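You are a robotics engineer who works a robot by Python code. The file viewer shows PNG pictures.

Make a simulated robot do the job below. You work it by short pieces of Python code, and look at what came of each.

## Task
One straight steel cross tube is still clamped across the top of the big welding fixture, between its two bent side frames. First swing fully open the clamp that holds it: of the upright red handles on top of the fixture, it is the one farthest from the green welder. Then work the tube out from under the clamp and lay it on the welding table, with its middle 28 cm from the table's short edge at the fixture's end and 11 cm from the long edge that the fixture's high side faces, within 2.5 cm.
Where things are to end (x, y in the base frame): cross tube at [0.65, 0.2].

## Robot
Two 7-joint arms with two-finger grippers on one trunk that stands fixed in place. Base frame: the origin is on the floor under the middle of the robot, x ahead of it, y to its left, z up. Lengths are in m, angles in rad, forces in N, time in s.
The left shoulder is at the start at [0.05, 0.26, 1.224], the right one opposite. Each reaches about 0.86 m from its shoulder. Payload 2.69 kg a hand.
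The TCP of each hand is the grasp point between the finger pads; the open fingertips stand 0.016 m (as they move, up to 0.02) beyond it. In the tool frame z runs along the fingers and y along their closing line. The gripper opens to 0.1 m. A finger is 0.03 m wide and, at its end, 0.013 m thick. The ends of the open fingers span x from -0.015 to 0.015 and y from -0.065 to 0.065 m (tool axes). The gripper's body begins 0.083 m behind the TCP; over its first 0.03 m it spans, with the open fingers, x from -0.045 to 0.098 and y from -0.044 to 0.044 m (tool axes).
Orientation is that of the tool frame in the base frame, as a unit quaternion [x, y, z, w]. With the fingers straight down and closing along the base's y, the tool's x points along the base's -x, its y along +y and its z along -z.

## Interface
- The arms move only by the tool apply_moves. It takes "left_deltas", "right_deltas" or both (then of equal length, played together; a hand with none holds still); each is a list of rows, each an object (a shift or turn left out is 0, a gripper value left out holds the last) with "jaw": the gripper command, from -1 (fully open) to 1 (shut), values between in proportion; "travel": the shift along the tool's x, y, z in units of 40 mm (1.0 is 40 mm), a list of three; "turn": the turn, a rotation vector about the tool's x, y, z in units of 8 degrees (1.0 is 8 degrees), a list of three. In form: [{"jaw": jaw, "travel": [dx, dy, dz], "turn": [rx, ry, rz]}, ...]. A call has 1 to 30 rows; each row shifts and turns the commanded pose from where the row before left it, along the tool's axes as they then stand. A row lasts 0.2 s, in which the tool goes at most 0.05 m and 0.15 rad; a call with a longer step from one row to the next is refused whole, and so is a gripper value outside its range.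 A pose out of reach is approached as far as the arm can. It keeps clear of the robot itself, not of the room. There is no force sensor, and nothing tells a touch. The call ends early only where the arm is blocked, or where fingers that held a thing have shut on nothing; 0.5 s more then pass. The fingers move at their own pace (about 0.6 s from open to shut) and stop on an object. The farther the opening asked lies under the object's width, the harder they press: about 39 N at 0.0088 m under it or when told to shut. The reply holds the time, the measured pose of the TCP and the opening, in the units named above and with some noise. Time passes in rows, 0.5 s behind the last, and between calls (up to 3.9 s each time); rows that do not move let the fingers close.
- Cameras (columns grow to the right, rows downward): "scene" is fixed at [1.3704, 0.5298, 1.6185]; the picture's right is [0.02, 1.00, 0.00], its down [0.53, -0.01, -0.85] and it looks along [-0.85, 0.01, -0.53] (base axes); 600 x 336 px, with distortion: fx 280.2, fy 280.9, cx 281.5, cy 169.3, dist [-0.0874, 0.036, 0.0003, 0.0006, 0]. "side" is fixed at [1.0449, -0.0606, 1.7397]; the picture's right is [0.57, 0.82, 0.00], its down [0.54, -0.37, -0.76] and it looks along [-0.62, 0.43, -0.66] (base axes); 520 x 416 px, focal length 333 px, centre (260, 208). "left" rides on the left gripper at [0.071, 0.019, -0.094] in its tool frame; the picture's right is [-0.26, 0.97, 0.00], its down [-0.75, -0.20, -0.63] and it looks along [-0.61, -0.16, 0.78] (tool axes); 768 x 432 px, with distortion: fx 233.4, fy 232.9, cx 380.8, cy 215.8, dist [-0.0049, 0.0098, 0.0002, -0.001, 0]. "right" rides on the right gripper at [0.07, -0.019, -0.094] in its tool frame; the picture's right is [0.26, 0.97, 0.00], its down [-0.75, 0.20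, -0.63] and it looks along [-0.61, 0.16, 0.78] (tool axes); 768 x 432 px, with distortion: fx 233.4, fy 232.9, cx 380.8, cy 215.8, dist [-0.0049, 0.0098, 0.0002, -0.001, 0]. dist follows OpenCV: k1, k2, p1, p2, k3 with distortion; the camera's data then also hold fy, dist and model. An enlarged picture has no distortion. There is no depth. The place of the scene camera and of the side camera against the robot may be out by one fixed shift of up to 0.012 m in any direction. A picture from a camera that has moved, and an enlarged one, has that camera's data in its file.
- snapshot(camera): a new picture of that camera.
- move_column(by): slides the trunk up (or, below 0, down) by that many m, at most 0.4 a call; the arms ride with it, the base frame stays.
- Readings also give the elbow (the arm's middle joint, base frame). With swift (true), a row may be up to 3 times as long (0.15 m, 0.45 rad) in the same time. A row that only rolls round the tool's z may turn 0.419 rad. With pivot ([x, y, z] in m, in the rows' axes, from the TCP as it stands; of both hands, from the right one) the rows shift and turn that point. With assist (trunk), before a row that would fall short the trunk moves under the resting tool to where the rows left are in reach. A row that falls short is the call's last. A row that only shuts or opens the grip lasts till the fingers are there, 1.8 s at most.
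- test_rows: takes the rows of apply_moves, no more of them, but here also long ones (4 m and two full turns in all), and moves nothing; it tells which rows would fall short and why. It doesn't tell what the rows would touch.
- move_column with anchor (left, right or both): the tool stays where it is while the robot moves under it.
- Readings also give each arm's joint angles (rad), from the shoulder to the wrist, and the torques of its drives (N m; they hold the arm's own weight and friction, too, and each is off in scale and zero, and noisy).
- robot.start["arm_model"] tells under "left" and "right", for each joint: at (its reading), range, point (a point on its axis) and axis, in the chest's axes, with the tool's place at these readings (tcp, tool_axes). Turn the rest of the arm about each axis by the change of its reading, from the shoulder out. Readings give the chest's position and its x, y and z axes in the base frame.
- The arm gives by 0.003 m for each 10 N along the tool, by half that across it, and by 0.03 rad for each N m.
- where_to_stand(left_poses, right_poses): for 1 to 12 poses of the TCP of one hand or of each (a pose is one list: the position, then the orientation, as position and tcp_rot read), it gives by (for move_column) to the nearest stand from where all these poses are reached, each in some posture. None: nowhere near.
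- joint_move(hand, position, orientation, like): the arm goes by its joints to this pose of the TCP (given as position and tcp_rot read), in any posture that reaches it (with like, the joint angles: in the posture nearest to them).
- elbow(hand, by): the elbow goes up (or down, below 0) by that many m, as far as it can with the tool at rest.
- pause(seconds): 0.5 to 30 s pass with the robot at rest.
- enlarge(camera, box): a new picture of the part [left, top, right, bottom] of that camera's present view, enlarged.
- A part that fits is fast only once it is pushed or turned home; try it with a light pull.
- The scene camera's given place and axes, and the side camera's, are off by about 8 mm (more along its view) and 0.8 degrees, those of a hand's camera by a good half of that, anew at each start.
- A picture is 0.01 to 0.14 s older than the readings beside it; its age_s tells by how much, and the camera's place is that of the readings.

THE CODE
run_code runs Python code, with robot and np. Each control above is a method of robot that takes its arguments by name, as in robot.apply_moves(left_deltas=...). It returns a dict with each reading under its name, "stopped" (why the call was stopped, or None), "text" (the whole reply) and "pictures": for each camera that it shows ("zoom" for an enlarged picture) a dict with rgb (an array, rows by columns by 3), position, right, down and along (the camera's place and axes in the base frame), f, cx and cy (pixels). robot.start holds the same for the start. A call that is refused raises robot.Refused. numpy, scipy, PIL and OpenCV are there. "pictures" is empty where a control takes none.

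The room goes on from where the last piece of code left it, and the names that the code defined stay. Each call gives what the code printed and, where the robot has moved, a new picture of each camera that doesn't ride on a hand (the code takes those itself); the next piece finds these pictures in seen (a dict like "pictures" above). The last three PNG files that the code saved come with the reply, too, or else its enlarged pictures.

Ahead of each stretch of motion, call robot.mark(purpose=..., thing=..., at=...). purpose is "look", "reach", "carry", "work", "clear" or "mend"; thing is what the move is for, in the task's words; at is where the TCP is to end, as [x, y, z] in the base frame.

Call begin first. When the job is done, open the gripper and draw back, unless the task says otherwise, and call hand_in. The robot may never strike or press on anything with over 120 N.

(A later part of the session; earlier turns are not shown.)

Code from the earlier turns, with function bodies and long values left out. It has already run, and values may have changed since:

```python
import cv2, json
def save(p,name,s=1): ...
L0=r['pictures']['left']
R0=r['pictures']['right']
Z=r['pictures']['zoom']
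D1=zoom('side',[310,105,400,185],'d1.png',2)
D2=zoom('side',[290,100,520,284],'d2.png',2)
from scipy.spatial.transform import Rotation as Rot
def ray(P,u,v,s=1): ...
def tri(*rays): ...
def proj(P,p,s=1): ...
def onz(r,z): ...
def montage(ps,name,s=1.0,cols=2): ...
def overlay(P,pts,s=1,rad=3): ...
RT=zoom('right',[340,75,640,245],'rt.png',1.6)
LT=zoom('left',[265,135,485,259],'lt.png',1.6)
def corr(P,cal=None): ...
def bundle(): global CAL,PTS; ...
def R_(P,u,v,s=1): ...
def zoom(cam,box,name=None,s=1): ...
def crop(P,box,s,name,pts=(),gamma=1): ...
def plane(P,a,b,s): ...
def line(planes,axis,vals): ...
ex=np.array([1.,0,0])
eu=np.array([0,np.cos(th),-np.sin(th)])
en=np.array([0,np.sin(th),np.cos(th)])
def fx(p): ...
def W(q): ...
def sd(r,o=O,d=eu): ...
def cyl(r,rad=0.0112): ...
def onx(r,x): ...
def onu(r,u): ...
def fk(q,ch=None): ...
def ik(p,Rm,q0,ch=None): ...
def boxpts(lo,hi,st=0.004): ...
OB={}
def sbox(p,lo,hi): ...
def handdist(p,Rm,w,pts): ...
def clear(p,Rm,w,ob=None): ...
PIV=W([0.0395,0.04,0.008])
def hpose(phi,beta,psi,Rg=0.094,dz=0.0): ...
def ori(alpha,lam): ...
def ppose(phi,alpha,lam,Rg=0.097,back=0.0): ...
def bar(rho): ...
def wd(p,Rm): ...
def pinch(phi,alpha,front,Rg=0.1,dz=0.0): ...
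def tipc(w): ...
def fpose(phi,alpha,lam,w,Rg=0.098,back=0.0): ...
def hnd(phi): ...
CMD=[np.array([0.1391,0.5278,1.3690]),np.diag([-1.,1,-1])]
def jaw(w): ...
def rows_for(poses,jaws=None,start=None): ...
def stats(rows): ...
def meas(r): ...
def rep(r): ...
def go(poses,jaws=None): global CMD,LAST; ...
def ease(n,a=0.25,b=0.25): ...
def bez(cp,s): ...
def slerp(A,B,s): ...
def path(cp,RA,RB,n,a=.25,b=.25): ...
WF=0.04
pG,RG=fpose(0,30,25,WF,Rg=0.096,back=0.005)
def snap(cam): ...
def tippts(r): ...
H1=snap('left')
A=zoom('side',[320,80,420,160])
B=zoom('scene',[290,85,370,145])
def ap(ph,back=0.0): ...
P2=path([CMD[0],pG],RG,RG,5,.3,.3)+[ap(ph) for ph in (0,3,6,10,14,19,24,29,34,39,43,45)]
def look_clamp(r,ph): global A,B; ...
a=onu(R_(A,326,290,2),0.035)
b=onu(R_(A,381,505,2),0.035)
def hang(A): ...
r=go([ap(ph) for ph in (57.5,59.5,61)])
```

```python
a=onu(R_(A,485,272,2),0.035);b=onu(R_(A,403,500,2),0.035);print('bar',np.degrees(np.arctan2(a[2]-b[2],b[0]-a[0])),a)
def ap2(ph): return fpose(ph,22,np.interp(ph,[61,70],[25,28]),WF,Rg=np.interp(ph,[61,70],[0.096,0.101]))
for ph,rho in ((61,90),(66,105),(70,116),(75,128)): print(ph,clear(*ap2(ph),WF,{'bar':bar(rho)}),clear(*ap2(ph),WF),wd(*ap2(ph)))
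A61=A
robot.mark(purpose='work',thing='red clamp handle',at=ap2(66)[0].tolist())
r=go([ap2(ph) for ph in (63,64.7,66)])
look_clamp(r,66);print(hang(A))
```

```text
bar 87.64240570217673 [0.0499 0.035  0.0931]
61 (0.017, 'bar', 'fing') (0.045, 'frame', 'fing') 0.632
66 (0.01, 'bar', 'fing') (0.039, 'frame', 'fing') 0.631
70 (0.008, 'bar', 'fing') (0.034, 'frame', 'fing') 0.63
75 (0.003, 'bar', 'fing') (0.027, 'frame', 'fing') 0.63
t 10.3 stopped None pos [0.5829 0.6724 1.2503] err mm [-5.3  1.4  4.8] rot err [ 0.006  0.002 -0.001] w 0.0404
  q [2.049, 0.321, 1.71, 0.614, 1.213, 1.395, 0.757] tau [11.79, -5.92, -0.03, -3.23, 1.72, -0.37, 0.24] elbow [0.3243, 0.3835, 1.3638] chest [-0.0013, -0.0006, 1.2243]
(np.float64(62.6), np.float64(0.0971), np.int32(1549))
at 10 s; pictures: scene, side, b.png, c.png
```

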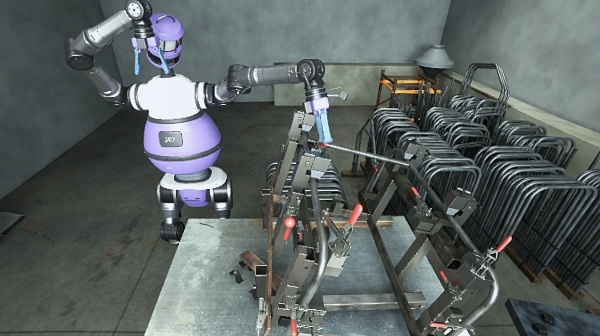

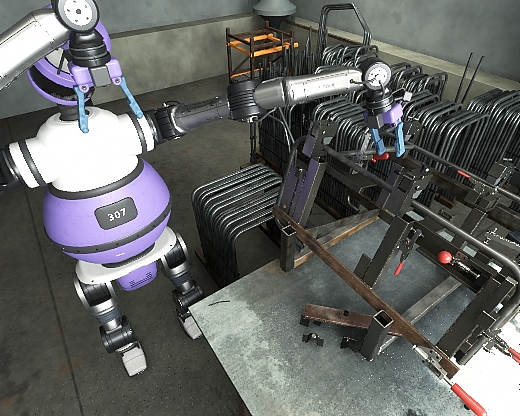

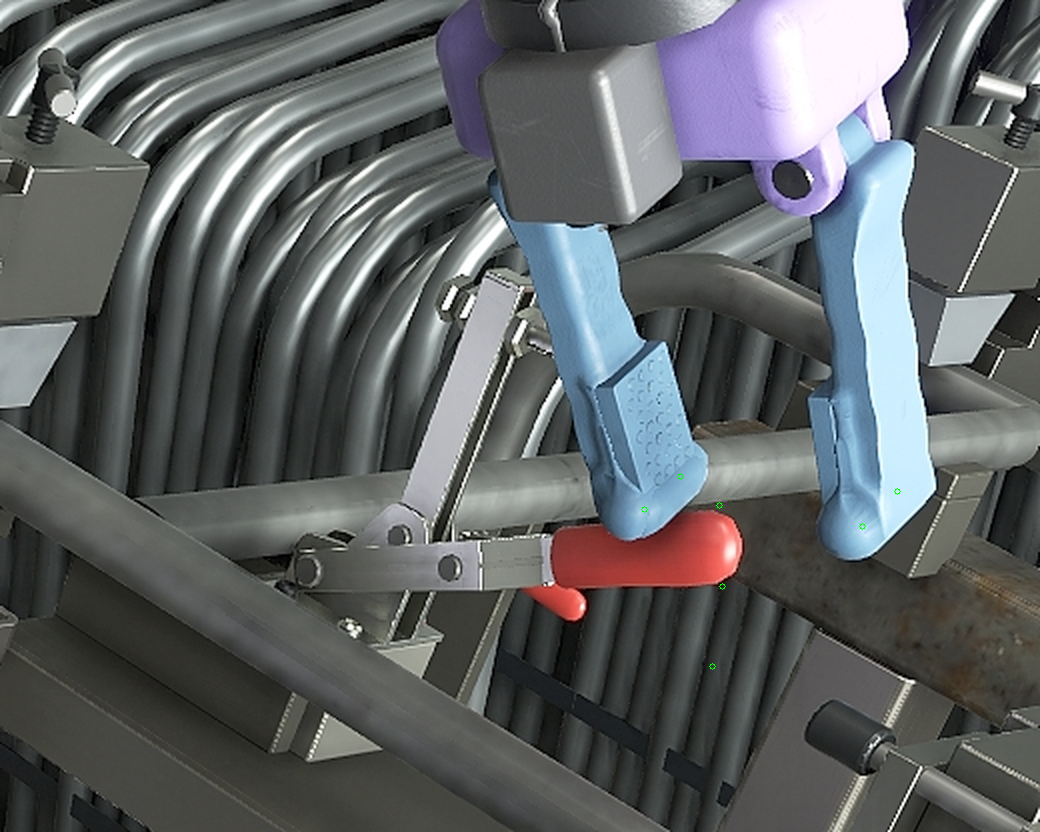

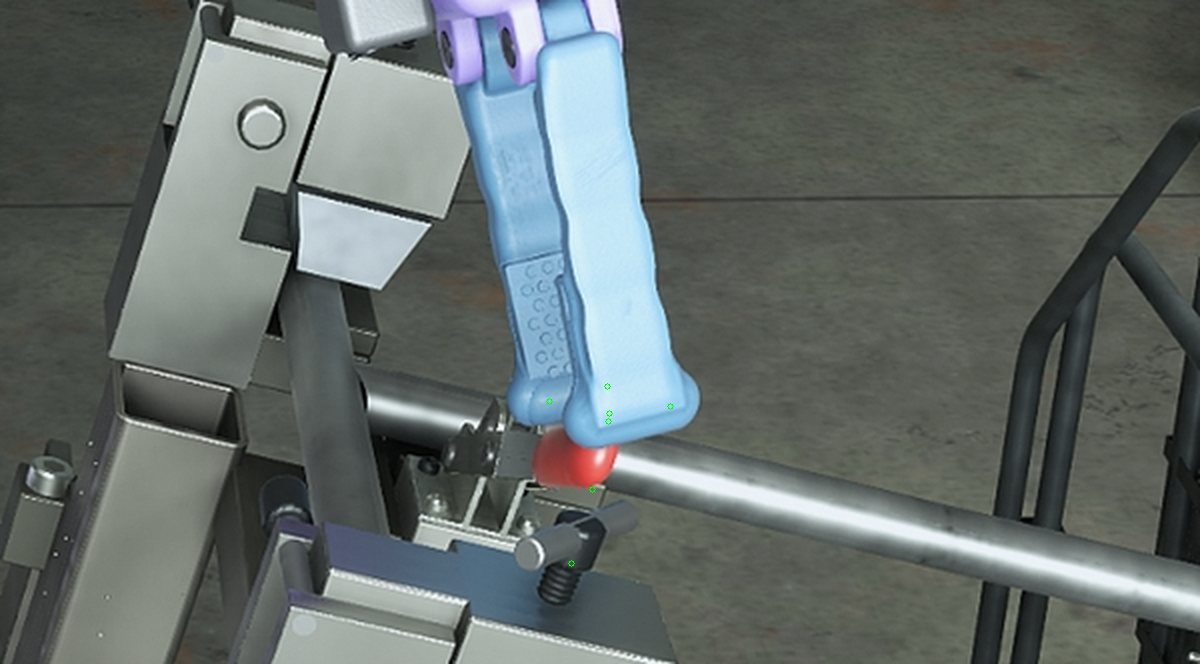

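```python
bend=[onu(R_(RT,*p,1.6),0.0) for p in [(1220,235),(1100,185),(1000,143),(930,128),(870,148),(815,200),(775,260),(742,310)]]+[onu(R_(D2,*p,2),0.0) for p in [(65,172),(35,190),(12,240)]]
for b in bend: print(b,W(b))
for p in [(1135,560),(1130,450),(1100,320),(1040,220),(960,150),(850,65)]: print(p,onu(R_(LT,*p,1.6),0.0))
# low frame bend
for p in [(1040,245),(1075,195),(1088,150),(1060,118),(1000,113)]: print(p,W(onu(R_(L0,*p,1.5),0.425)))
```

```text
[-0.1818  0.     -0.1559] [0.2612 0.5813 1.0234]
[-0.1827  0.     -0.2204] [0.2603 0.5645 0.9611]
[-0.1838  0.     -0.2845] [0.2592 0.548  0.8992]
[-0.1778  0.     -0.33  ] [0.2652 0.5362 0.8552]
[-0.1558  0.     -0.3589] [0.2872 0.5287 0.8273]
[-0.1156 -0.     -0.3723] [0.3274 0.5252 0.8144]
[-0.0715  0.     -0.3719] [0.3715 0.5253 0.8147]
[-0.0322  0.     -0.3713] [0.4108 0.5255 0.8153]
[-0.148   0.     -0.0081] [0.295  0.6195 1.1662]
[-0.1725  0.     -0.0335] [0.2705 0.6129 1.1416]
[-0.1814  0.     -0.0798] [0.2616 0.601  1.0969]
(1135, 560) [-0.0791  0.     -0.0008]
(1130, 450) [-0.1224  0.     -0.0014]
(1100, 320) [-0.1596  0.     -0.0147]
(1040, 220) [-0.1763  0.     -0.046 ]
(960, 150) [-0.1774  0.     -0.0977]
(850, 65) [-0.174   0.     -0.1929]
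(1040, 245) [0.3877 1.034  1.0711]
(1075, 195) [0.3283 1.0341 1.0715]
(1088, 150) [0.2853 1.0312 1.0605]
(1060, 118) [0.2579 1.023  1.0298]
(1000, 113) [0.2544 1.0103 0.9824]
at 10 s; pictures: none, as the robot has not moved
```

```python
OB['frame']=np.vstack([boxpts([-0.15,-0.01,-0.02],[0.5,0.01,0.01]),boxpts([-0.19,-0.01,-0.3],[-0.15,0.01,-0.01],0.008)])
OB['bar']=bar(88);OB['handle']=hnd(61)
def segd(a,b,pts):
    d=b-a;t=np.clip((pts-a)@d/(d@d),0,1);return np.linalg.norm(pts-a-t[:,None]*d,axis=1).min()
ALLOB=np.vstack(list(OB.values()))
TM=W([0,0.2235,0]);print(TM)
qn=np.array(LAST['left_joint angles'])
for al,lam in [(45,10),(50,5),(55,5),(60,0),(60,4),(65,0),(50,10),(40,15)]:
    Rm=ori(al,lam);p=TM+0.002*Rm[:,2];q,e=ik(p,Rm,qn);J=fk(q)[2]
    print(al,lam,wd(p,Rm),wd(p+0.04*en,Rm),q.round(2),round(e,2),J[3],round(segd(J[3],J[5],ALLOB),3),clear(p,Rm,0.05))
```

```text
[0.443  0.8375 1.1162]
45 10 0.633 0.646 [2.04 0.91 2.02 0.59 1.5  1.31 0.22] 0.0 [0.2216 0.532  1.3011] 0.091 (0.104, 'b3', 'body')
50 5 0.64 0.652 [2.   1.   2.11 0.49 1.55 1.37 0.22] 0.0 [0.2036 0.5469 1.2828] 0.107 (0.096, 'b3', 'body')
55 5 0.633 0.644 [2.05 0.98 2.12 0.6  1.6  1.34 0.13] 0.0 [0.2051 0.5439 1.2929] 0.108 (0.096, 'b3', 'body')
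60 0 0.642 0.652 [1.95 1.07 2.24 0.47 1.65 1.4  0.14] 0.0 [0.1877 0.5576 1.2667] 0.1 (0.088, 'b3', 'body')
60 4 0.629 0.639 [2.07 0.99 2.16 0.65 1.65 1.33 0.06] 0.0 [0.2012 0.5457 1.2938] 0.11 (0.094, 'b3', 'body')
65 0 0.636 0.645 [2.   1.06 2.26 0.56 1.69 1.38 0.05] 0.0 [0.1883 0.5561 1.2743] 0.101 (0.088, 'b3', 'body')
50 10 0.625 0.637 [2.08 0.9  2.04 0.69 1.56 1.28 0.13] 0.0 [0.222  0.5292 1.3097] 0.094 (0.104, 'b3', 'body')
40 15 0.627 0.641 [2.04 0.83 1.96 0.67 1.46 1.26 0.23] 0.0 [0.2387 0.5169 1.3122] 0.077 (0.102, 'b1', 'wrist')
at 10 s; pictures: none, as the robot has not moved
```

```python
RT_=ori(58,6);pT=TM+0.002*RT_[:,2];pTpre=pT-0.05*RT_[:,2]
p0,R0_=CMD
up=[(p0+0.008*en-0.004*ex,R0_),(p0+0.02*en-0.005*ex+0.002*eu,R0_)]
p1=up[-1][0]
ss=ease(14,.1,.3)
cp=[p1,p1+0.07*en+0.03*eu-0.005*ex,pTpre+0.07*en+0.02*ex-0.03*eu,pTpre]
P3=up+[(bez(cp,s),slerp(R0_,RT_,np.clip((s-0.1)/0.9,0,1))) for s in ss]
TUBE=boxpts([-0.0095,0.012,-0.0095],[0.0095,0.435,0.0095])
q=qn
for p in P3:
    q,e=ik(*p,q);J=fk(q)[2];print(fx(p[0]),wd(*p),clear(*p,0.05,{**OB,'tube':TUBE}),round(segd(J[3],J[5],ALLOB),3))
print(stats(rows_for(P3)));print(robot.test_rows(left_deltas=rows_for(P3+[(pT,RT_),(pT+0.03*en,RT_)]))['text'])
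```

```text
[0.1412 0.0292 0.0899] 0.632 (0.001, 'handle', 'fing') 0.163
[0.1402 0.0312 0.1019] 0.638 (0.01, 'handle', 'fing') 0.164
[0.1393 0.0344 0.1081] 0.642 (0.013, 'handle', 'fing') 0.163
[0.1323 0.046  0.1211] 0.648 (0.023, 'bar', 'fing') 0.154
[0.1199 0.0611 0.128 ] 0.644 (0.016, 'bar', 'fing') 0.153
[0.1031 0.0788 0.1295] 0.638 (0.021, 'bar', 'fing') 0.151
[0.0833 0.0985 0.1262] 0.631 (0.037, 'bar', 'fing') 0.146
[0.0616 0.1191 0.1188] 0.623 (0.058, 'bar', 'fing') 0.135
[0.0392 0.14   0.1079] 0.617 (0.056, 'tube', 'fing') 0.126
[0.0173 0.1603 0.0941] 0.613 (0.04, 'tube', 'fing') 0.124
[-0.0028  0.1792  0.0781] 0.611 (0.024, 'tube', 'fing') 0.126
[-0.0201  0.1959  0.0606] 0.611 (0.019, 'tube', 'fing') 0.132
[-0.0313  0.2074  0.0453] 0.612 (0.02, 'tube', 'fing') 0.136
[-0.0372  0.2142  0.0342] 0.613 (0.025, 'tube', 'fing') 0.14
[-0.0398  0.2175  0.0275] 0.614 (0.026, 'tube', 'fing') 0.142
[-0.0405  0.2185  0.0253] 0.614 (0.026, 'tube', 'fing') 0.142
(16, 'max step', np.float64(0.0329), np.float64(0.071))
every row is in reach
at 10 s; pictures: scene, side
```

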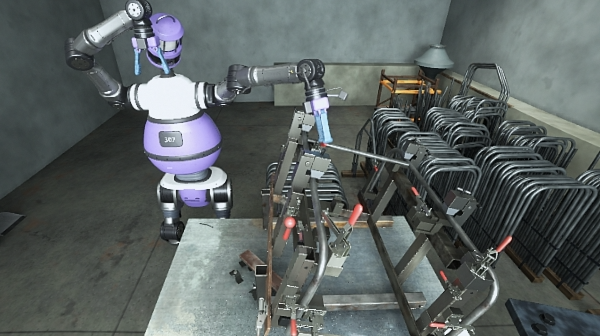

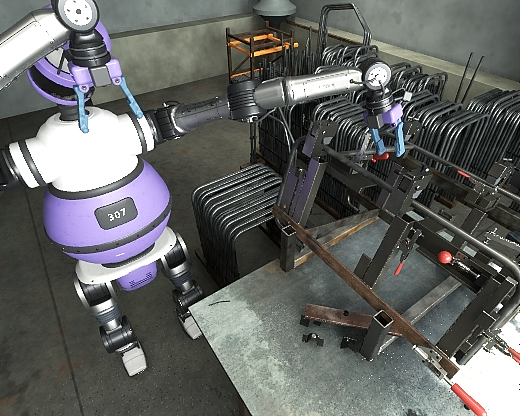

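```python
lam0=np.interp(66,[61,70],[25,28])
up=[(p0+0.008*en-0.004*ex,R0_),(p0+0.02*en-0.005*ex+0.002*eu,ori(22.5,lam0+1.5))]
P3=up+[(bez(cp,s),ori(*bez([[22.5,lam0+1.5],[30,42],[48,10],[58,6]],s))) for s in ss]
c=[clear(*p,0.05,{**OB,'tube':TUBE})[0] for p in P3];w_=[wd(*p) for p in P3];print(c,w_,stats(rows_for(P3)))
assert min(c[3:])>0.011 and max(w_)<0.642
robot.mark(purpose='reach',thing='cross tube',at=pT.tolist())
r=go(P3,[jaw(w) for w in np.interp(range(16),[4,7],[WF,0.052])])
H2=snap('left');crop(H2,[0,0,768,432],1.6,'a.png',[W([0,u,0]) for u in (0.012,0.1,0.2235,0.3,0.35)]+tippts(r))
A=zoom('side',[320,100,440,190]);crop(A,[0,0,520,416],2,'b.png',tippts(r)+[TM]);print(hang(A))
B=zoom('scene',[305,105,425,180]);crop(B,[0,0,600,332],2,'c.png',tippts(r)+[TM])
```

```text
[0.001, 0.009, 0.012, 0.023, 0.017, 0.019, 0.033, 0.055, 0.048, 0.039, 0.023, 0.018, 0.02, 0.024, 0.026, 0.026] [0.632, 0.634, 0.634, 0.631, 0.626, 0.619, 0.612, 0.606, 0.603, 0.603, 0.605, 0.609, 0.612, 0.614, 0.614, 0.614] (16, 'max step', np.float64(0.0329), np.float64(0.092))
t 13.8 stopped None pos [0.4028 0.8376 1.1394] err mm [ 0.3 -1.6 -2.5] rot err [-0.     0.001  0.001] w 0.0517
  q [2.323, 0.955, 2.021, 0.82, 1.504, 1.328, -0.007] tau [8.2, -12.95, -1.22, -4.96, 1.07, 0.11, 0.04] elbow [0.185, 0.5381, 1.336] chest [0.0005, 0.0004, 1.224]
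(np.float64(61.2), np.float64(0.09), np.int32(1545))
at 14 s; pictures: scene, side, a.png, b.png, c.png
```

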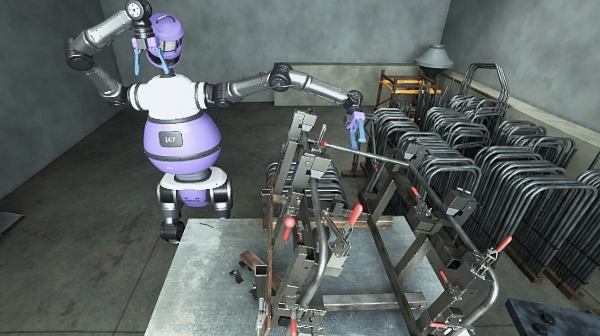

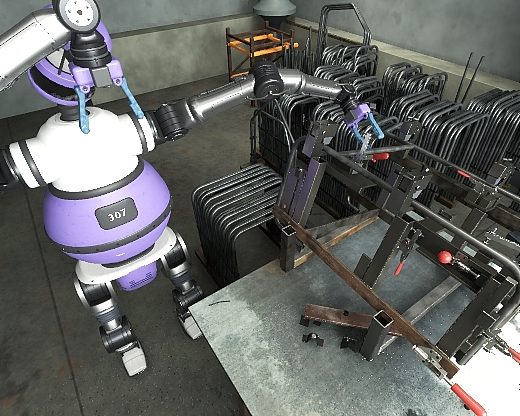

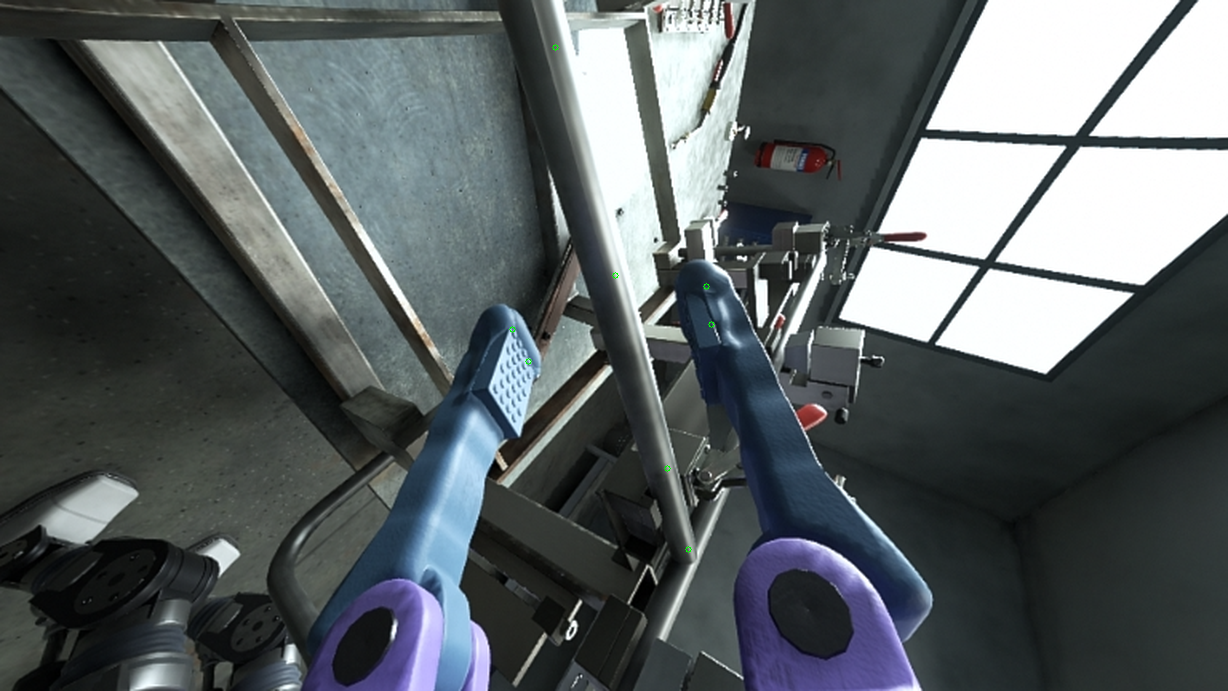

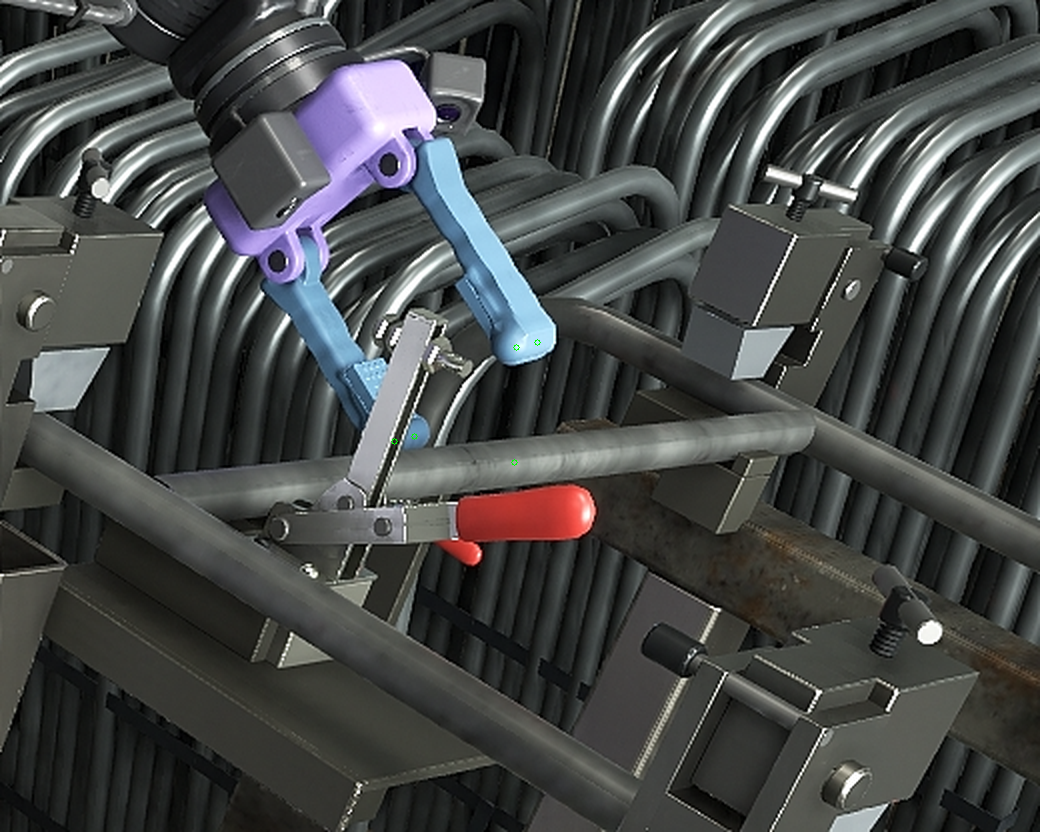

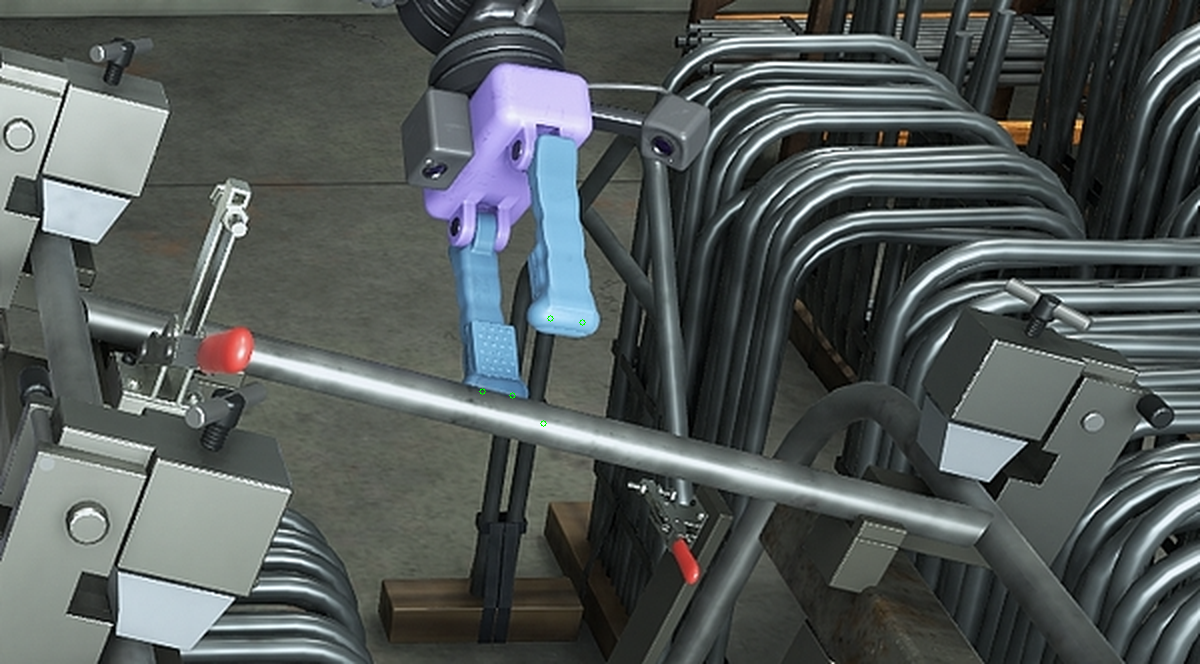

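```python
P4=path([CMD[0],pT+[0,0.0005,0.001]],RT_,RT_,5,.25,.45)
P4+= [P4[-1],P4[-1]]
r=go(P4,[jaw(0.052)]*5+[1,1])
def look_tube(r,boxA=[320,100,440,190],boxB=[305,105,425,180]):
    global A,B,H2
    H2=snap('left');crop(H2,[0,0,768,432],1.6,'a.png',tippts(r))
    A=zoom('side',boxA);crop(A,[0,0,520,416],2,'b.png',tippts(r))
    B=zoom('scene',boxB);crop(B,[0,0,600,332],2,'c.png',tippts(r))
look_tube(r)
```

```text
t 16.2 stopped None pos [0.4442 0.8383 1.1139] err mm [-0.5  0.4 -2.2] rot err [-0.001  0.002 -0.001] w 0.0119
  q [2.145, 0.983, 2.189, 0.688, 1.52, 1.264, 0.058] tau [10.03, -10.81, -0.6, -5.58, 1.33, 0.09, 0.04] elbow [0.1977, 0.5419, 1.3054] chest [0.0006, 0.0005, 1.224]
at 16 s; pictures: scene, side, a.png, b.png, c.png
```

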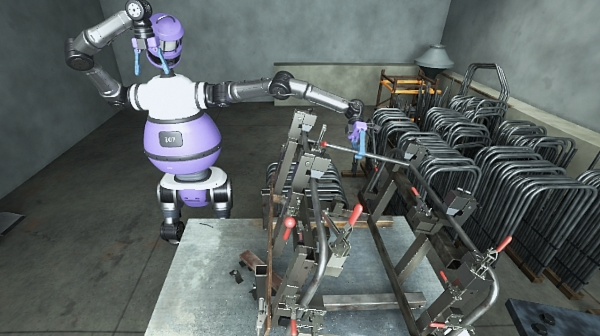

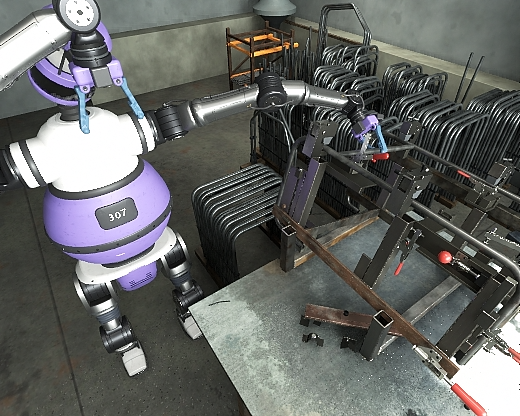

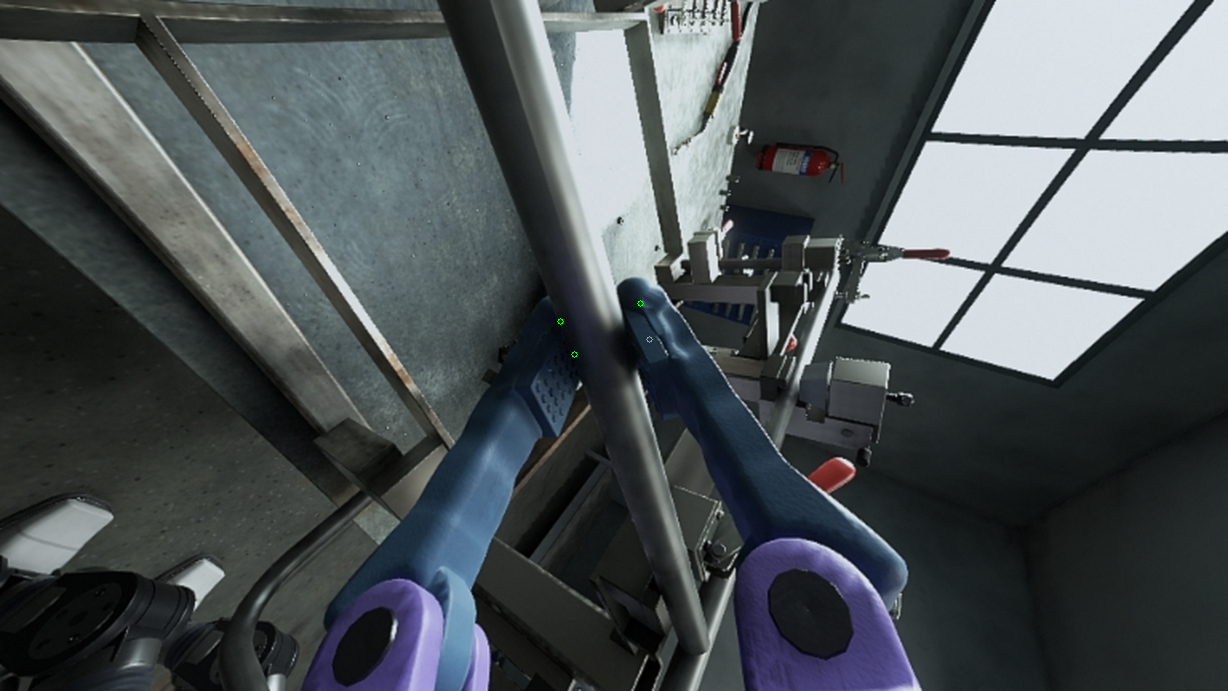

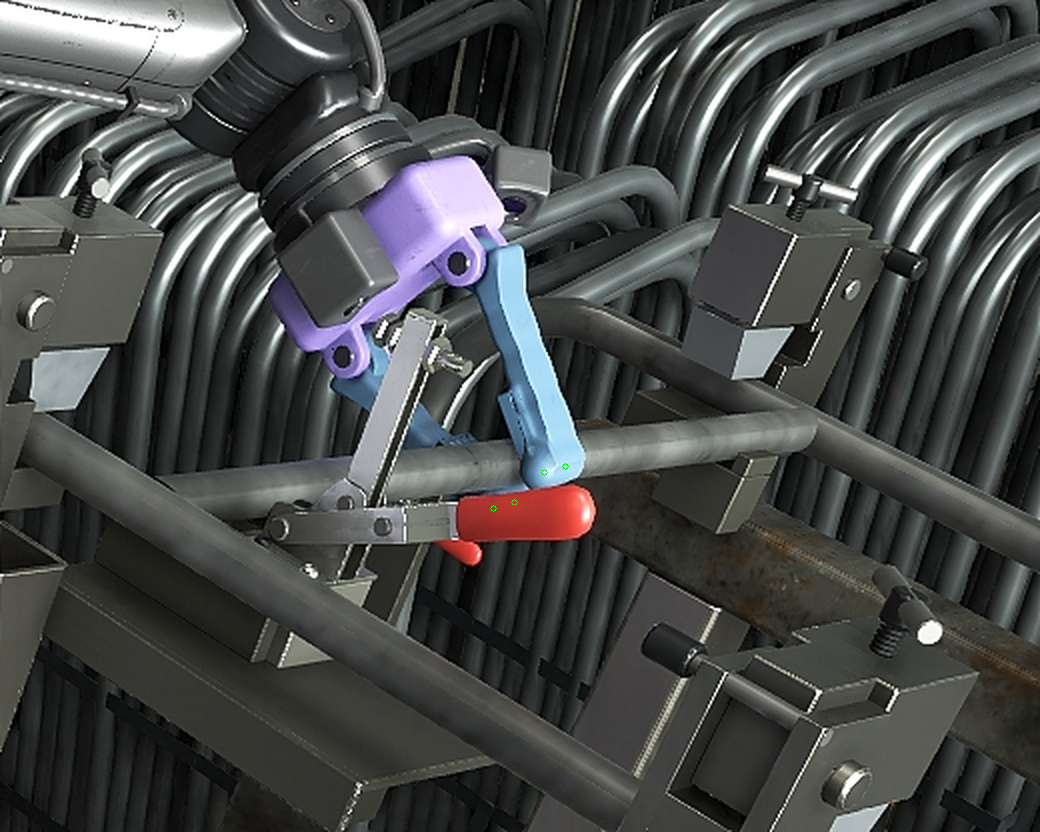

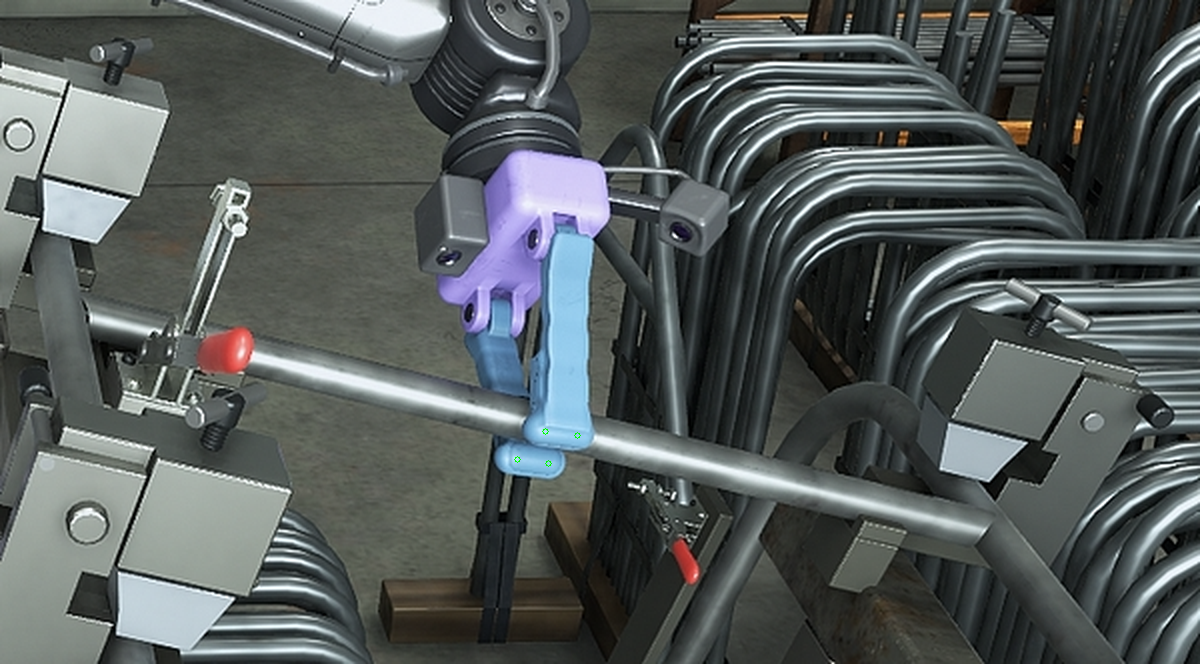

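```python
GR=r; pg=CMD[0].copy()
robot.mark(purpose='work',thing='cross tube',at=(pg+0.04*en).tolist())
r=go([(pg+d*en-0.0006*eu,RT_) for d in (0.003,0.007,0.011)])
look_tube(r)
```

```text
t 17.3 stopped None pos [0.444  0.8412 1.1258] err mm [-0.7  1.  -1.1] rot err [-0.001  0.002  0.001] w 0.0119
  q [2.161, 0.983, 2.168, 0.663, 1.513, 1.276, 0.086] tau [9.5, -10.4, -0.21, -6.13, 1.41, 0.11, 0.1] elbow [0.1944, 0.5441, 1.3065] chest [0.0006, 0.0005, 1.224]
at 17 s; pictures: scene, side, a.png, b.png, c.png
```

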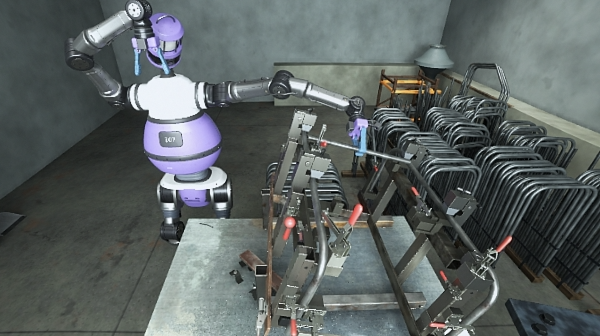

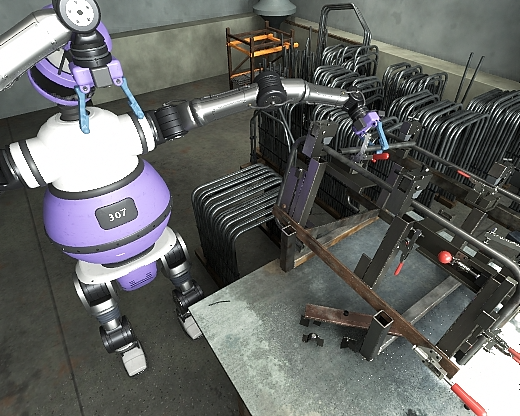

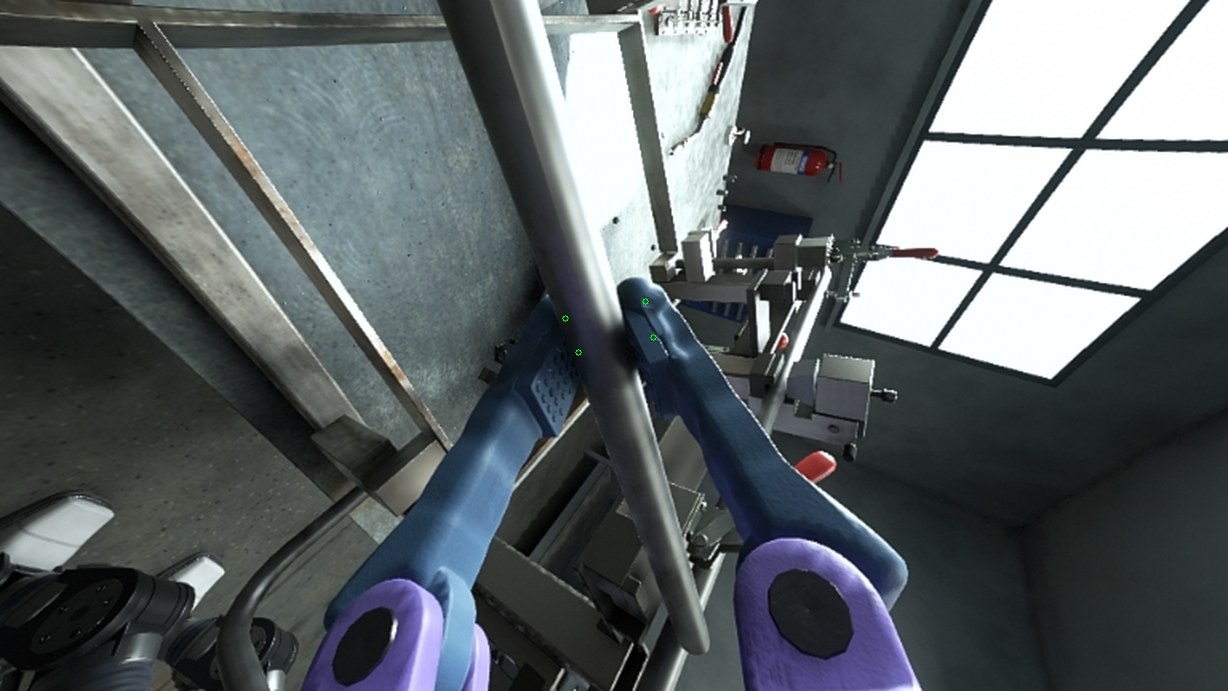

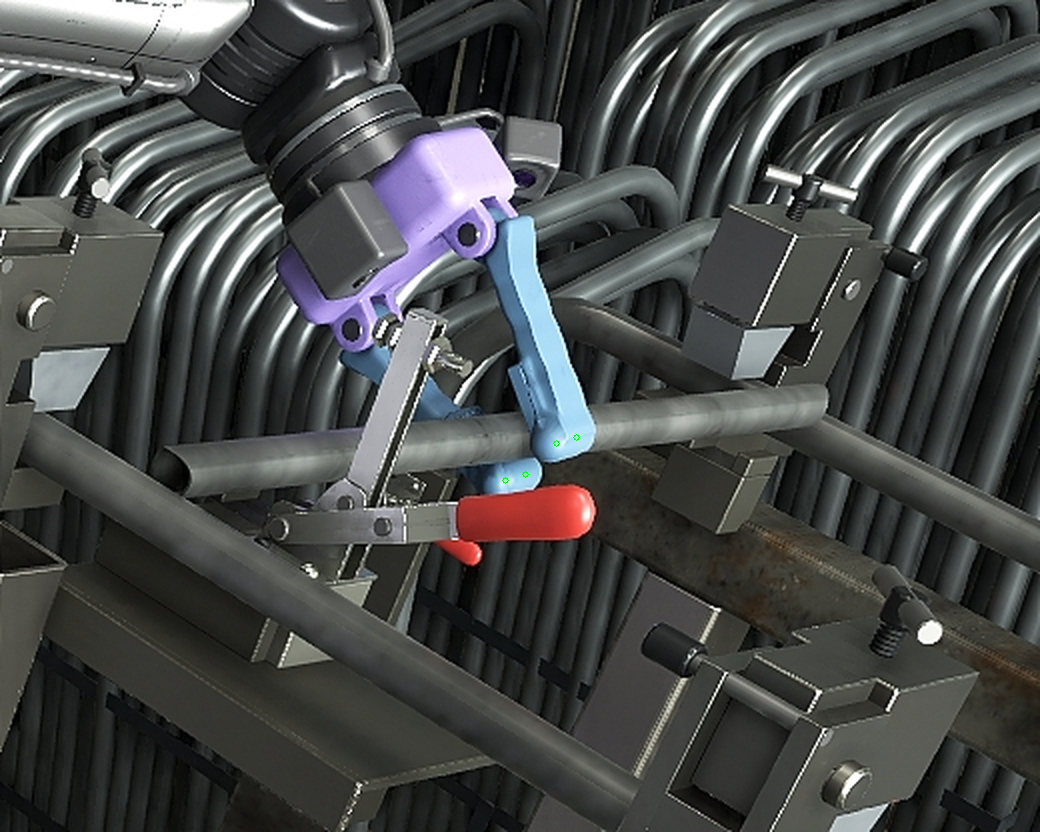

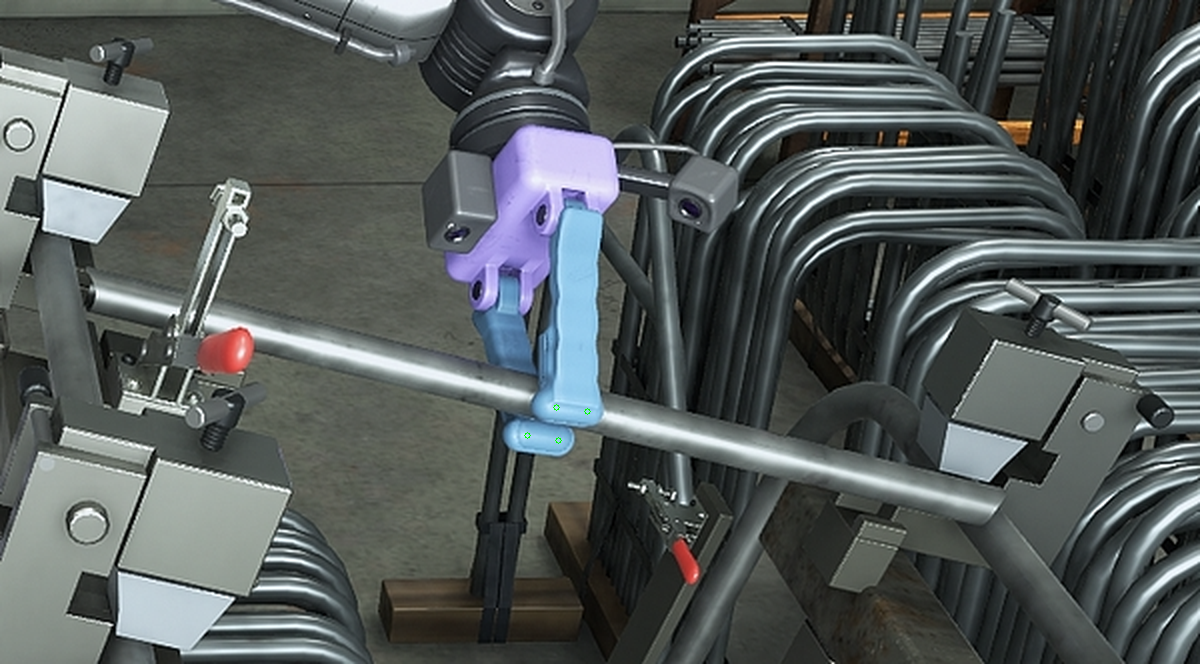

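```python
e1,er1=tri(R_(A,170,472,2),R_(B,87,291,2));e2,er2=tri(R_(A,818,404,2),R_(B,992,506,2))
pm,Rm_=meas(r);E1=Rm_.T@(e1-pm);E2=Rm_.T@(e2-pm);print(fx(e1),er1,fx(e2),er2,np.linalg.norm(e2-e1),E1,E2,(E1+E2)/2)
for p in [(593,360),(600,424),(661,398),(637,440)]: print(onz(R_(R0,*p,1.5),0.724))
print('far high handle',tri(R_(Z,265,157,1),R_(H1,1097,181,1.6)))
from scipy.interpolate import CubicSpline,PchipInterpolator
def wbox(lo,hi,st=0.015):
    g=np.stack(np.meshgrid(*[np.linspace(a,b,max(2,int((b-a)/st)+1)) for a,b in zip(lo,hi)],indexing='ij'),-1).reshape(-1,3)
    return g[np.any(np.isclose(g,lo)|np.isclose(g,hi),axis=1)]
OB['b3']=np.vstack([boxpts([-0.075,0.41,-0.03],[-0.028,0.505,0.1]),boxpts([-0.03,0.49,0.058],[-0.008,0.508,0.075])])
OB['far']=wbox([0.78,0.5,0.72],[1.1,0.75,1.33]);OB['low']=wbox([0.38,0.40,0.72],[1.1,0.55,1.0]);OB['mid']=wbox([0.35,0.48,1.0],[1.1,0.6,1.17]);OB['rhand']=wbox([0.2,-0.02,1.38],[0.36,0.12,1.68])
def tubeori(yaw,pitch,alpha):
    # yaw/pitch of the tube about base z / x from its fixture pose; alpha: roll of the hand about the tube
    return Rot.from_euler('xz',[pitch,yaw],degrees=True).as_matrix()@ori(alpha,6)
TD=RT_.T@eu; TC=np.array([0,0,-0.002])
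def tclear(p,Rm):
    a=p+Rm@(TC-0.213*TD);b=p+Rm@(TC+0.213*TD)
    return min((round(float(segd(a,b,v))-0.0095,3),k) for k,v in OB.items())
c0=fx(CMD[0])
cpl=[CMD[0],CMD[0]+0.06*en+0.003*ex,W([0.003,0.195,0.11]),W([0.005,0.15,0.145])]
P5=path(cpl,RT_,RT_,8,.3,.2)
YAW=-87
K=np.array([[*P5[-1][0],0,0,58],[0.48,0.715,1.355,-15,6,52],[0.53,0.585,1.385,-45,13,42],[0.585,0.42,1.345,-73,15,30],[0.632,0.275,1.205,-85,15,13],[0.65,0.21,1.03,YAW,15,2],[0.651,0.199,0.94,YAW,15,0]])
d=np.r_[0,np.cumsum(np.linalg.norm(np.diff(K[:,:3],axis=0),axis=1))];sp=CubicSpline(d,K[:,:3],bc_type='natural');so=PchipInterpolator(d,K[:,3:])
P6=[(sp(s*d[-1]),tubeori(*so(s*d[-1]))) for s in ease(28,.12,.18)]
q=np.array(LAST['left_joint angles']);ALLOB=np.vstack(list(OB.values()))
for p in P5+P6:
    q,e=ik(*p,q);J=fk(q)[2];print(p[0],wd(*p),tclear(*p),clear(*p,0.012),round(segd(J[3],J[5],ALLOB),3),q.round(2),round(e,2))
print(stats(rows_for(P5)),stats(rows_for(P6,start=P5[-1])))
print(robot.test_rows(left_deltas=rows_for(P5+P6[1::2]))['text'])
pP=np.array([0.651,0.199,0.738]);RP=tubeori(YAW,15,0);print(RP)
print(robot.where_to_stand(left_poses=[[*pP.tolist(),*Rot.from_matrix(RP).as_quat().tolist()]])['text'])
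```

```text
[0.0014 0.0077 0.0124] [0.0008, 0.0008] [0.0021 0.438  0.012 ] [0.0002, 0.0002] 0.43020920300768256 [-0.2155  0.0023 -0.0239] [0.2121 0.0017 0.0229] [-0.0017  0.002  -0.0005]
[0.9677 0.2984 0.724 ]
[1.2845 0.4233 0.724 ]
[1.0862 0.5813 0.724 ]
[1.3495 0.597  0.724 ]
far high handle (array([0.9722, 0.6785, 1.2845]), [0.0005, 0.0005])
[0.445  0.8417 1.1328] 0.63 (-0.001, 'frame') (0.098, 'b3', 'body') 0.119 [2.16 0.99 2.16 0.64 1.51 1.28 0.11] 0.0
[0.4457 0.8448 1.15  ] 0.634 (0.016, 'frame') (0.099, 'b3', 'body') 0.123 [2.18 0.99 2.14 0.59 1.5  1.3  0.16] 0.0
[0.4464 0.8457 1.1761] 0.637 (0.02, 'b3') (0.105, 'b3', 'body') 0.128 [2.22 0.99 2.1  0.55 1.48 1.32 0.22] 0.0
[0.4467 0.8421 1.2007] 0.636 (0.02, 'b3') (0.116, 'b3', 'body') 0.134 [2.27 0.96 2.05 0.55 1.47 1.34 0.25] 0.0
[0.4469 0.8344 1.2243] 0.633 (0.021, 'b3') (0.11, 'b1', 'wrist') 0.142 [2.34 0.91 2.   0.6  1.46 1.35 0.26] 0.0
[0.4472 0.8229 1.2472] 0.627 (0.035, 'b3') (0.1, 'b1', 'wrist') 0.152 [2.4  0.85 1.95 0.67 1.45 1.36 0.26] 0.0
[0.4477 0.8092 1.2682] 0.62 (0.053, 'bar') (0.091, 'b1', 'body') 0.162 [2.45 0.78 1.92 0.75 1.44 1.37 0.26] 0.0
[0.448  0.804  1.2752] 0.617 (0.056, 'bar') (0.088, 'b1', 'body') 0.166 [2.47 0.76 1.91 0.78 1.44 1.37 0.26] 0.0
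[0.4494 0.8001 1.2795] 0.616 (0.058, 'bar') (0.086, 'b1', 'body') 0.167 [2.47 0.75 1.9  0.78 1.43 1.37 0.26] 0.0
[0.4535 0.7883 1.2922] 0.615 (0.063, 'bar') (0.083, 'b1', 'body') 0.172 [2.48 0.71 1.89 0.79 1.42 1.4  0.26] 0.0
[0.4605 0.7683 1.3127] 0.616 (0.072, 'bar') (0.071, 'bar', 'fing') 0.18 [2.5  0.67 1.88 0.79 1.4  1.44 0.26] 0.0
[0.4706 0.7402 1.3378] 0.619 (0.085, 'bar') (0.066, 'bar', 'fing') 0.192 [2.51 0.62 1.88 0.76 1.36 1.51 0.26] 0.0
[0.4821 0.7096 1.358 ] 0.623 (0.095, 'bar') (0.074, 'bar', 'fing') 0.203 [2.5  0.58 1.89 0.72 1.34 1.58 0.24] 0.0
[0.4951 0.676  1.3722] 0.628 (0.103, 'bar') (0.084, 'bar', 'fing') 0.209 [2.49 0.55 1.91 0.66 1.31 1.66 0.21] 0.0
[0.5091 0.6402 1.3808] 0.633 (0.112, 'bar') (0.097, 'bar', 'fing') 0.212 [2.46 0.52 1.94 0.6  1.3  1.74 0.15] 0.0
[0.5233 0.603  1.3846] 0.636 (0.117, 'far') (0.119, 'bar', 'fing') 0.217 [2.43 0.48 1.97 0.56 1.29 1.81 0.08] 0.0
[0.537  0.5655 1.3844] 0.636 (0.088, 'far') (0.142, 'bar', 'fing') 0.226 [2.4  0.42 2.   0.56 1.28 1.85 0.02] 0.0
[0.5499 0.5282 1.3805] 0.635 (0.064, 'far') (0.138, 'b2', 'fing') 0.237 [ 2.37  0.36  2.02  0.58  1.27  1.89 -0.05] 0.0
[0.562  0.4915 1.3729] 0.632 (0.043, 'far') (0.142, 'b2', 'fing') 0.249 [ 2.35  0.28  2.04  0.61  1.26  1.9  -0.12] 0.0
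[0.5735 0.4559 1.3614] 0.628 (0.024, 'far') (0.153, 'b2', 'fing') 0.223 [ 2.33  0.2   2.06  0.66  1.24  1.9  -0.2 ] 0.0
[0.5844 0.4217 1.3459] 0.622 (0.014, 'far') (0.15, 'b2', 'body') 0.194 [ 2.31  0.11  2.07  0.73  1.23  1.88 -0.27] 0.0
[0.5949 0.3893 1.3265] 0.615 (0.049, 'far') (0.133, 'far', 'body') 0.163 [ 2.29  0.02  2.08  0.79  1.22  1.85 -0.32] 0.0
[0.6048 0.359  1.3034] 0.608 (0.09, 'far') (0.12, 'far', 'body') 0.134 [ 2.26 -0.07  2.09  0.86  1.21  1.8  -0.36] 0.0
[0.614  0.3309 1.2772] 0.601 (0.127, 'far') (0.122, 'far', 'body') 0.106 [ 2.23 -0.16  2.1   0.91  1.2   1.75 -0.4 ] 0.0
[0.6223 0.3053 1.2481] 0.595 (0.16, 'far') (0.135, 'far', 'body') 0.08 [ 2.19 -0.24  2.11  0.96  1.2   1.69 -0.42] 0.0
[0.6297 0.2824 1.2166] 0.59 (0.175, 'mid') (0.152, 'far', 'body') 0.057 [ 2.15 -0.31  2.11  1.    1.2   1.62 -0.43] 0.0
[0.6359 0.2624 1.1832] 0.585 (0.191, 'mid') (0.171, 'mid', 'fing') 0.036 [ 2.1  -0.37  2.12  1.03  1.2   1.55 -0.43] 0.0
[0.641  0.2453 1.1481] 0.581 (0.196, 'low') (0.178, 'mid', 'fing') 0.028 [ 2.1  -0.4   2.22  1.06  1.12  1.44 -0.41] 0.0
[0.645  0.2311 1.1116] 0.579 (0.183, 'low') (0.176, 'low', 'fing') 0.027 [ 2.1  -0.4   2.37  1.07  1.    1.3  -0.36] 0.0
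[0.6479 0.2197 1.0742] 0.579 (0.175, 'low') (0.169, 'low', 'fing') 0.031 [ 2.07 -0.4   2.47  1.07  0.91  1.19 -0.31] 0.0
[0.6498 0.2111 1.0361] 0.58 (0.172, 'low') (0.163, 'low', 'fing') 0.042 [ 2.02 -0.4   2.53  1.07  0.85  1.1  -0.28] 0.0
[0.6506 0.2056 1.0016] 0.582 (0.174, 'low') (0.156, 'low', 'fing') 0.056 [ 1.97 -0.4   2.56  1.06  0.82  1.04 -0.25] 0.0
[0.6509 0.2024 0.9747] 0.584 (0.177, 'low') (0.153, 'low', 'fing') 0.07 [ 1.92 -0.4   2.57  1.04  0.82  1.   -0.23] 0.04
[0.651  0.2005 0.9554] 0.586 (0.179, 'low') (0.151, 'low', 'fing') 0.082 [ 1.88 -0.4   2.57  1.02  0.81  0.97 -0.22] 0.05
[0.651  0.1994 0.9439] 0.588 (0.18, 'low') (0.15, 'low', 'fing') 0.089 [ 1.85 -0.4   2.57  1.01  0.81  0.95 -0.21] 0.02
[0.651 0.199 0.94 ] 0.588 (0.18, 'low') (0.15, 'low', 'fing') 0.091 [ 1.85 -0.4   2.57  1.01  0.81  0.94 -0.21] 0.01
(8, 'max step', np.float64(0.0261), np.float64(0.0)) (28, 'max step', np.float64(0.04), np.float64(0.173))
left hand would fall short: row 19, 20, 21, 22 (row 19: the arm would meet the other arm; short by 0.072 m and 0.07 rad; another posture of the arm reaches the last pose; with assist the robot looks for a place from which the rows are in reach)
[[ 0.9932  0.0523  0.1044]
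 [ 0.052  -0.9986  0.0055]
 [ 0.1045 -0.     -0.9945]]
by: -0.2
at 17 s; pictures: scene, side
```

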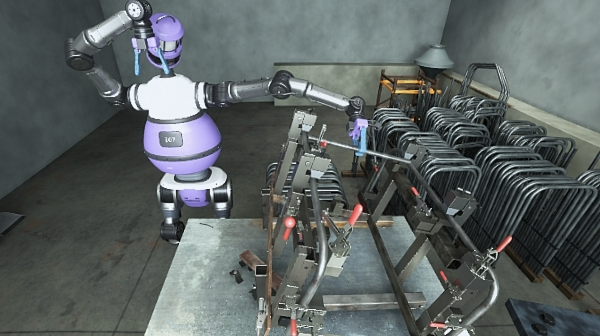

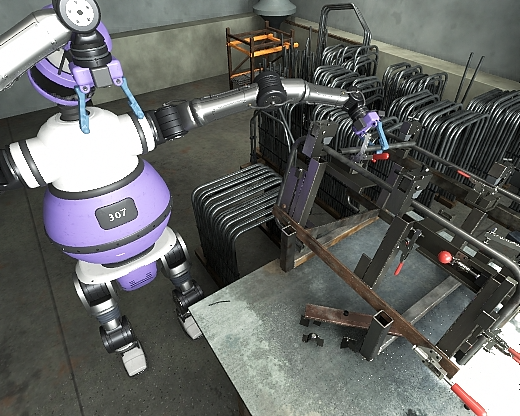

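```python
OB['far']=np.vstack([wbox([0.78,0.5,0.72],[1.1,0.75,1.22]),wbox([0.86,0.6,1.2],[1.1,0.75,1.31])])
K=np.array([[*P5[-1][0],0,0,58],[0.478,0.715,1.355,-17,6,53],[0.525,0.585,1.385,-42,12,43],[0.58,0.42,1.345,-70,15,30],[0.63,0.275,1.205,-85,15,13],[0.65,0.21,1.03,YAW,15,2],[0.652,0.199,0.94,YAW,15,0]])
d=np.r_[0,np.cumsum(np.linalg.norm(np.diff(K[:,:3],axis=0),axis=1))];sp=CubicSpline(d,K[:,:3],bc_type='natural');so=PchipInterpolator(d,K[:,3:])
P6=[(sp(s*d[-1]),tubeori(*so(s*d[-1]))) for s in ease(30,.1,.16)]
print(stats(rows_for(P6,start=P5[-1])),min(tclear(*p) for p in P6),min(clear(*p,0.012) for p in P6),max(wd(*p) for p in P6))
for dy in (0,0.1,0.15,0.2):
    ds=np.diff(np.r_[0,ease(16,.3,.3)]);ds=np.r_[ds,np.zeros(14)]
    RR=[{'travel':[0.0,float(-dy*s/0.04),float(dy*0.2*s/0.04)]} for s in ds]
    RRt=[{'travel':[0.,0.,0.]}]*8+[{'travel':(np.array(RR[i]['travel'])+RR[i+1]['travel']).tolist()} for i in range(0,30,2)]
    print(dy,robot.test_rows(left_deltas=rows_for(P5+P6[1::2]),right_deltas=RRt)['text'])
```

```text
(30, 'max step', np.float64(0.0365), np.float64(0.13)) (0.058, 'bar') (0.067, 'bar', 'fing') 0.629
0 left hand would fall short: row 19, 20, 21, 22, 23 (row 19: the arm would meet the other arm; short by 0.01 m and 0.017 rad; another posture of the arm reaches the last pose; with assist the robot looks for a place from which the rows are in reach)
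0.1 every row is in reach
0.15 every row is in reach
0.2 every row is in reach
at 17 s; pictures: scene, side
```

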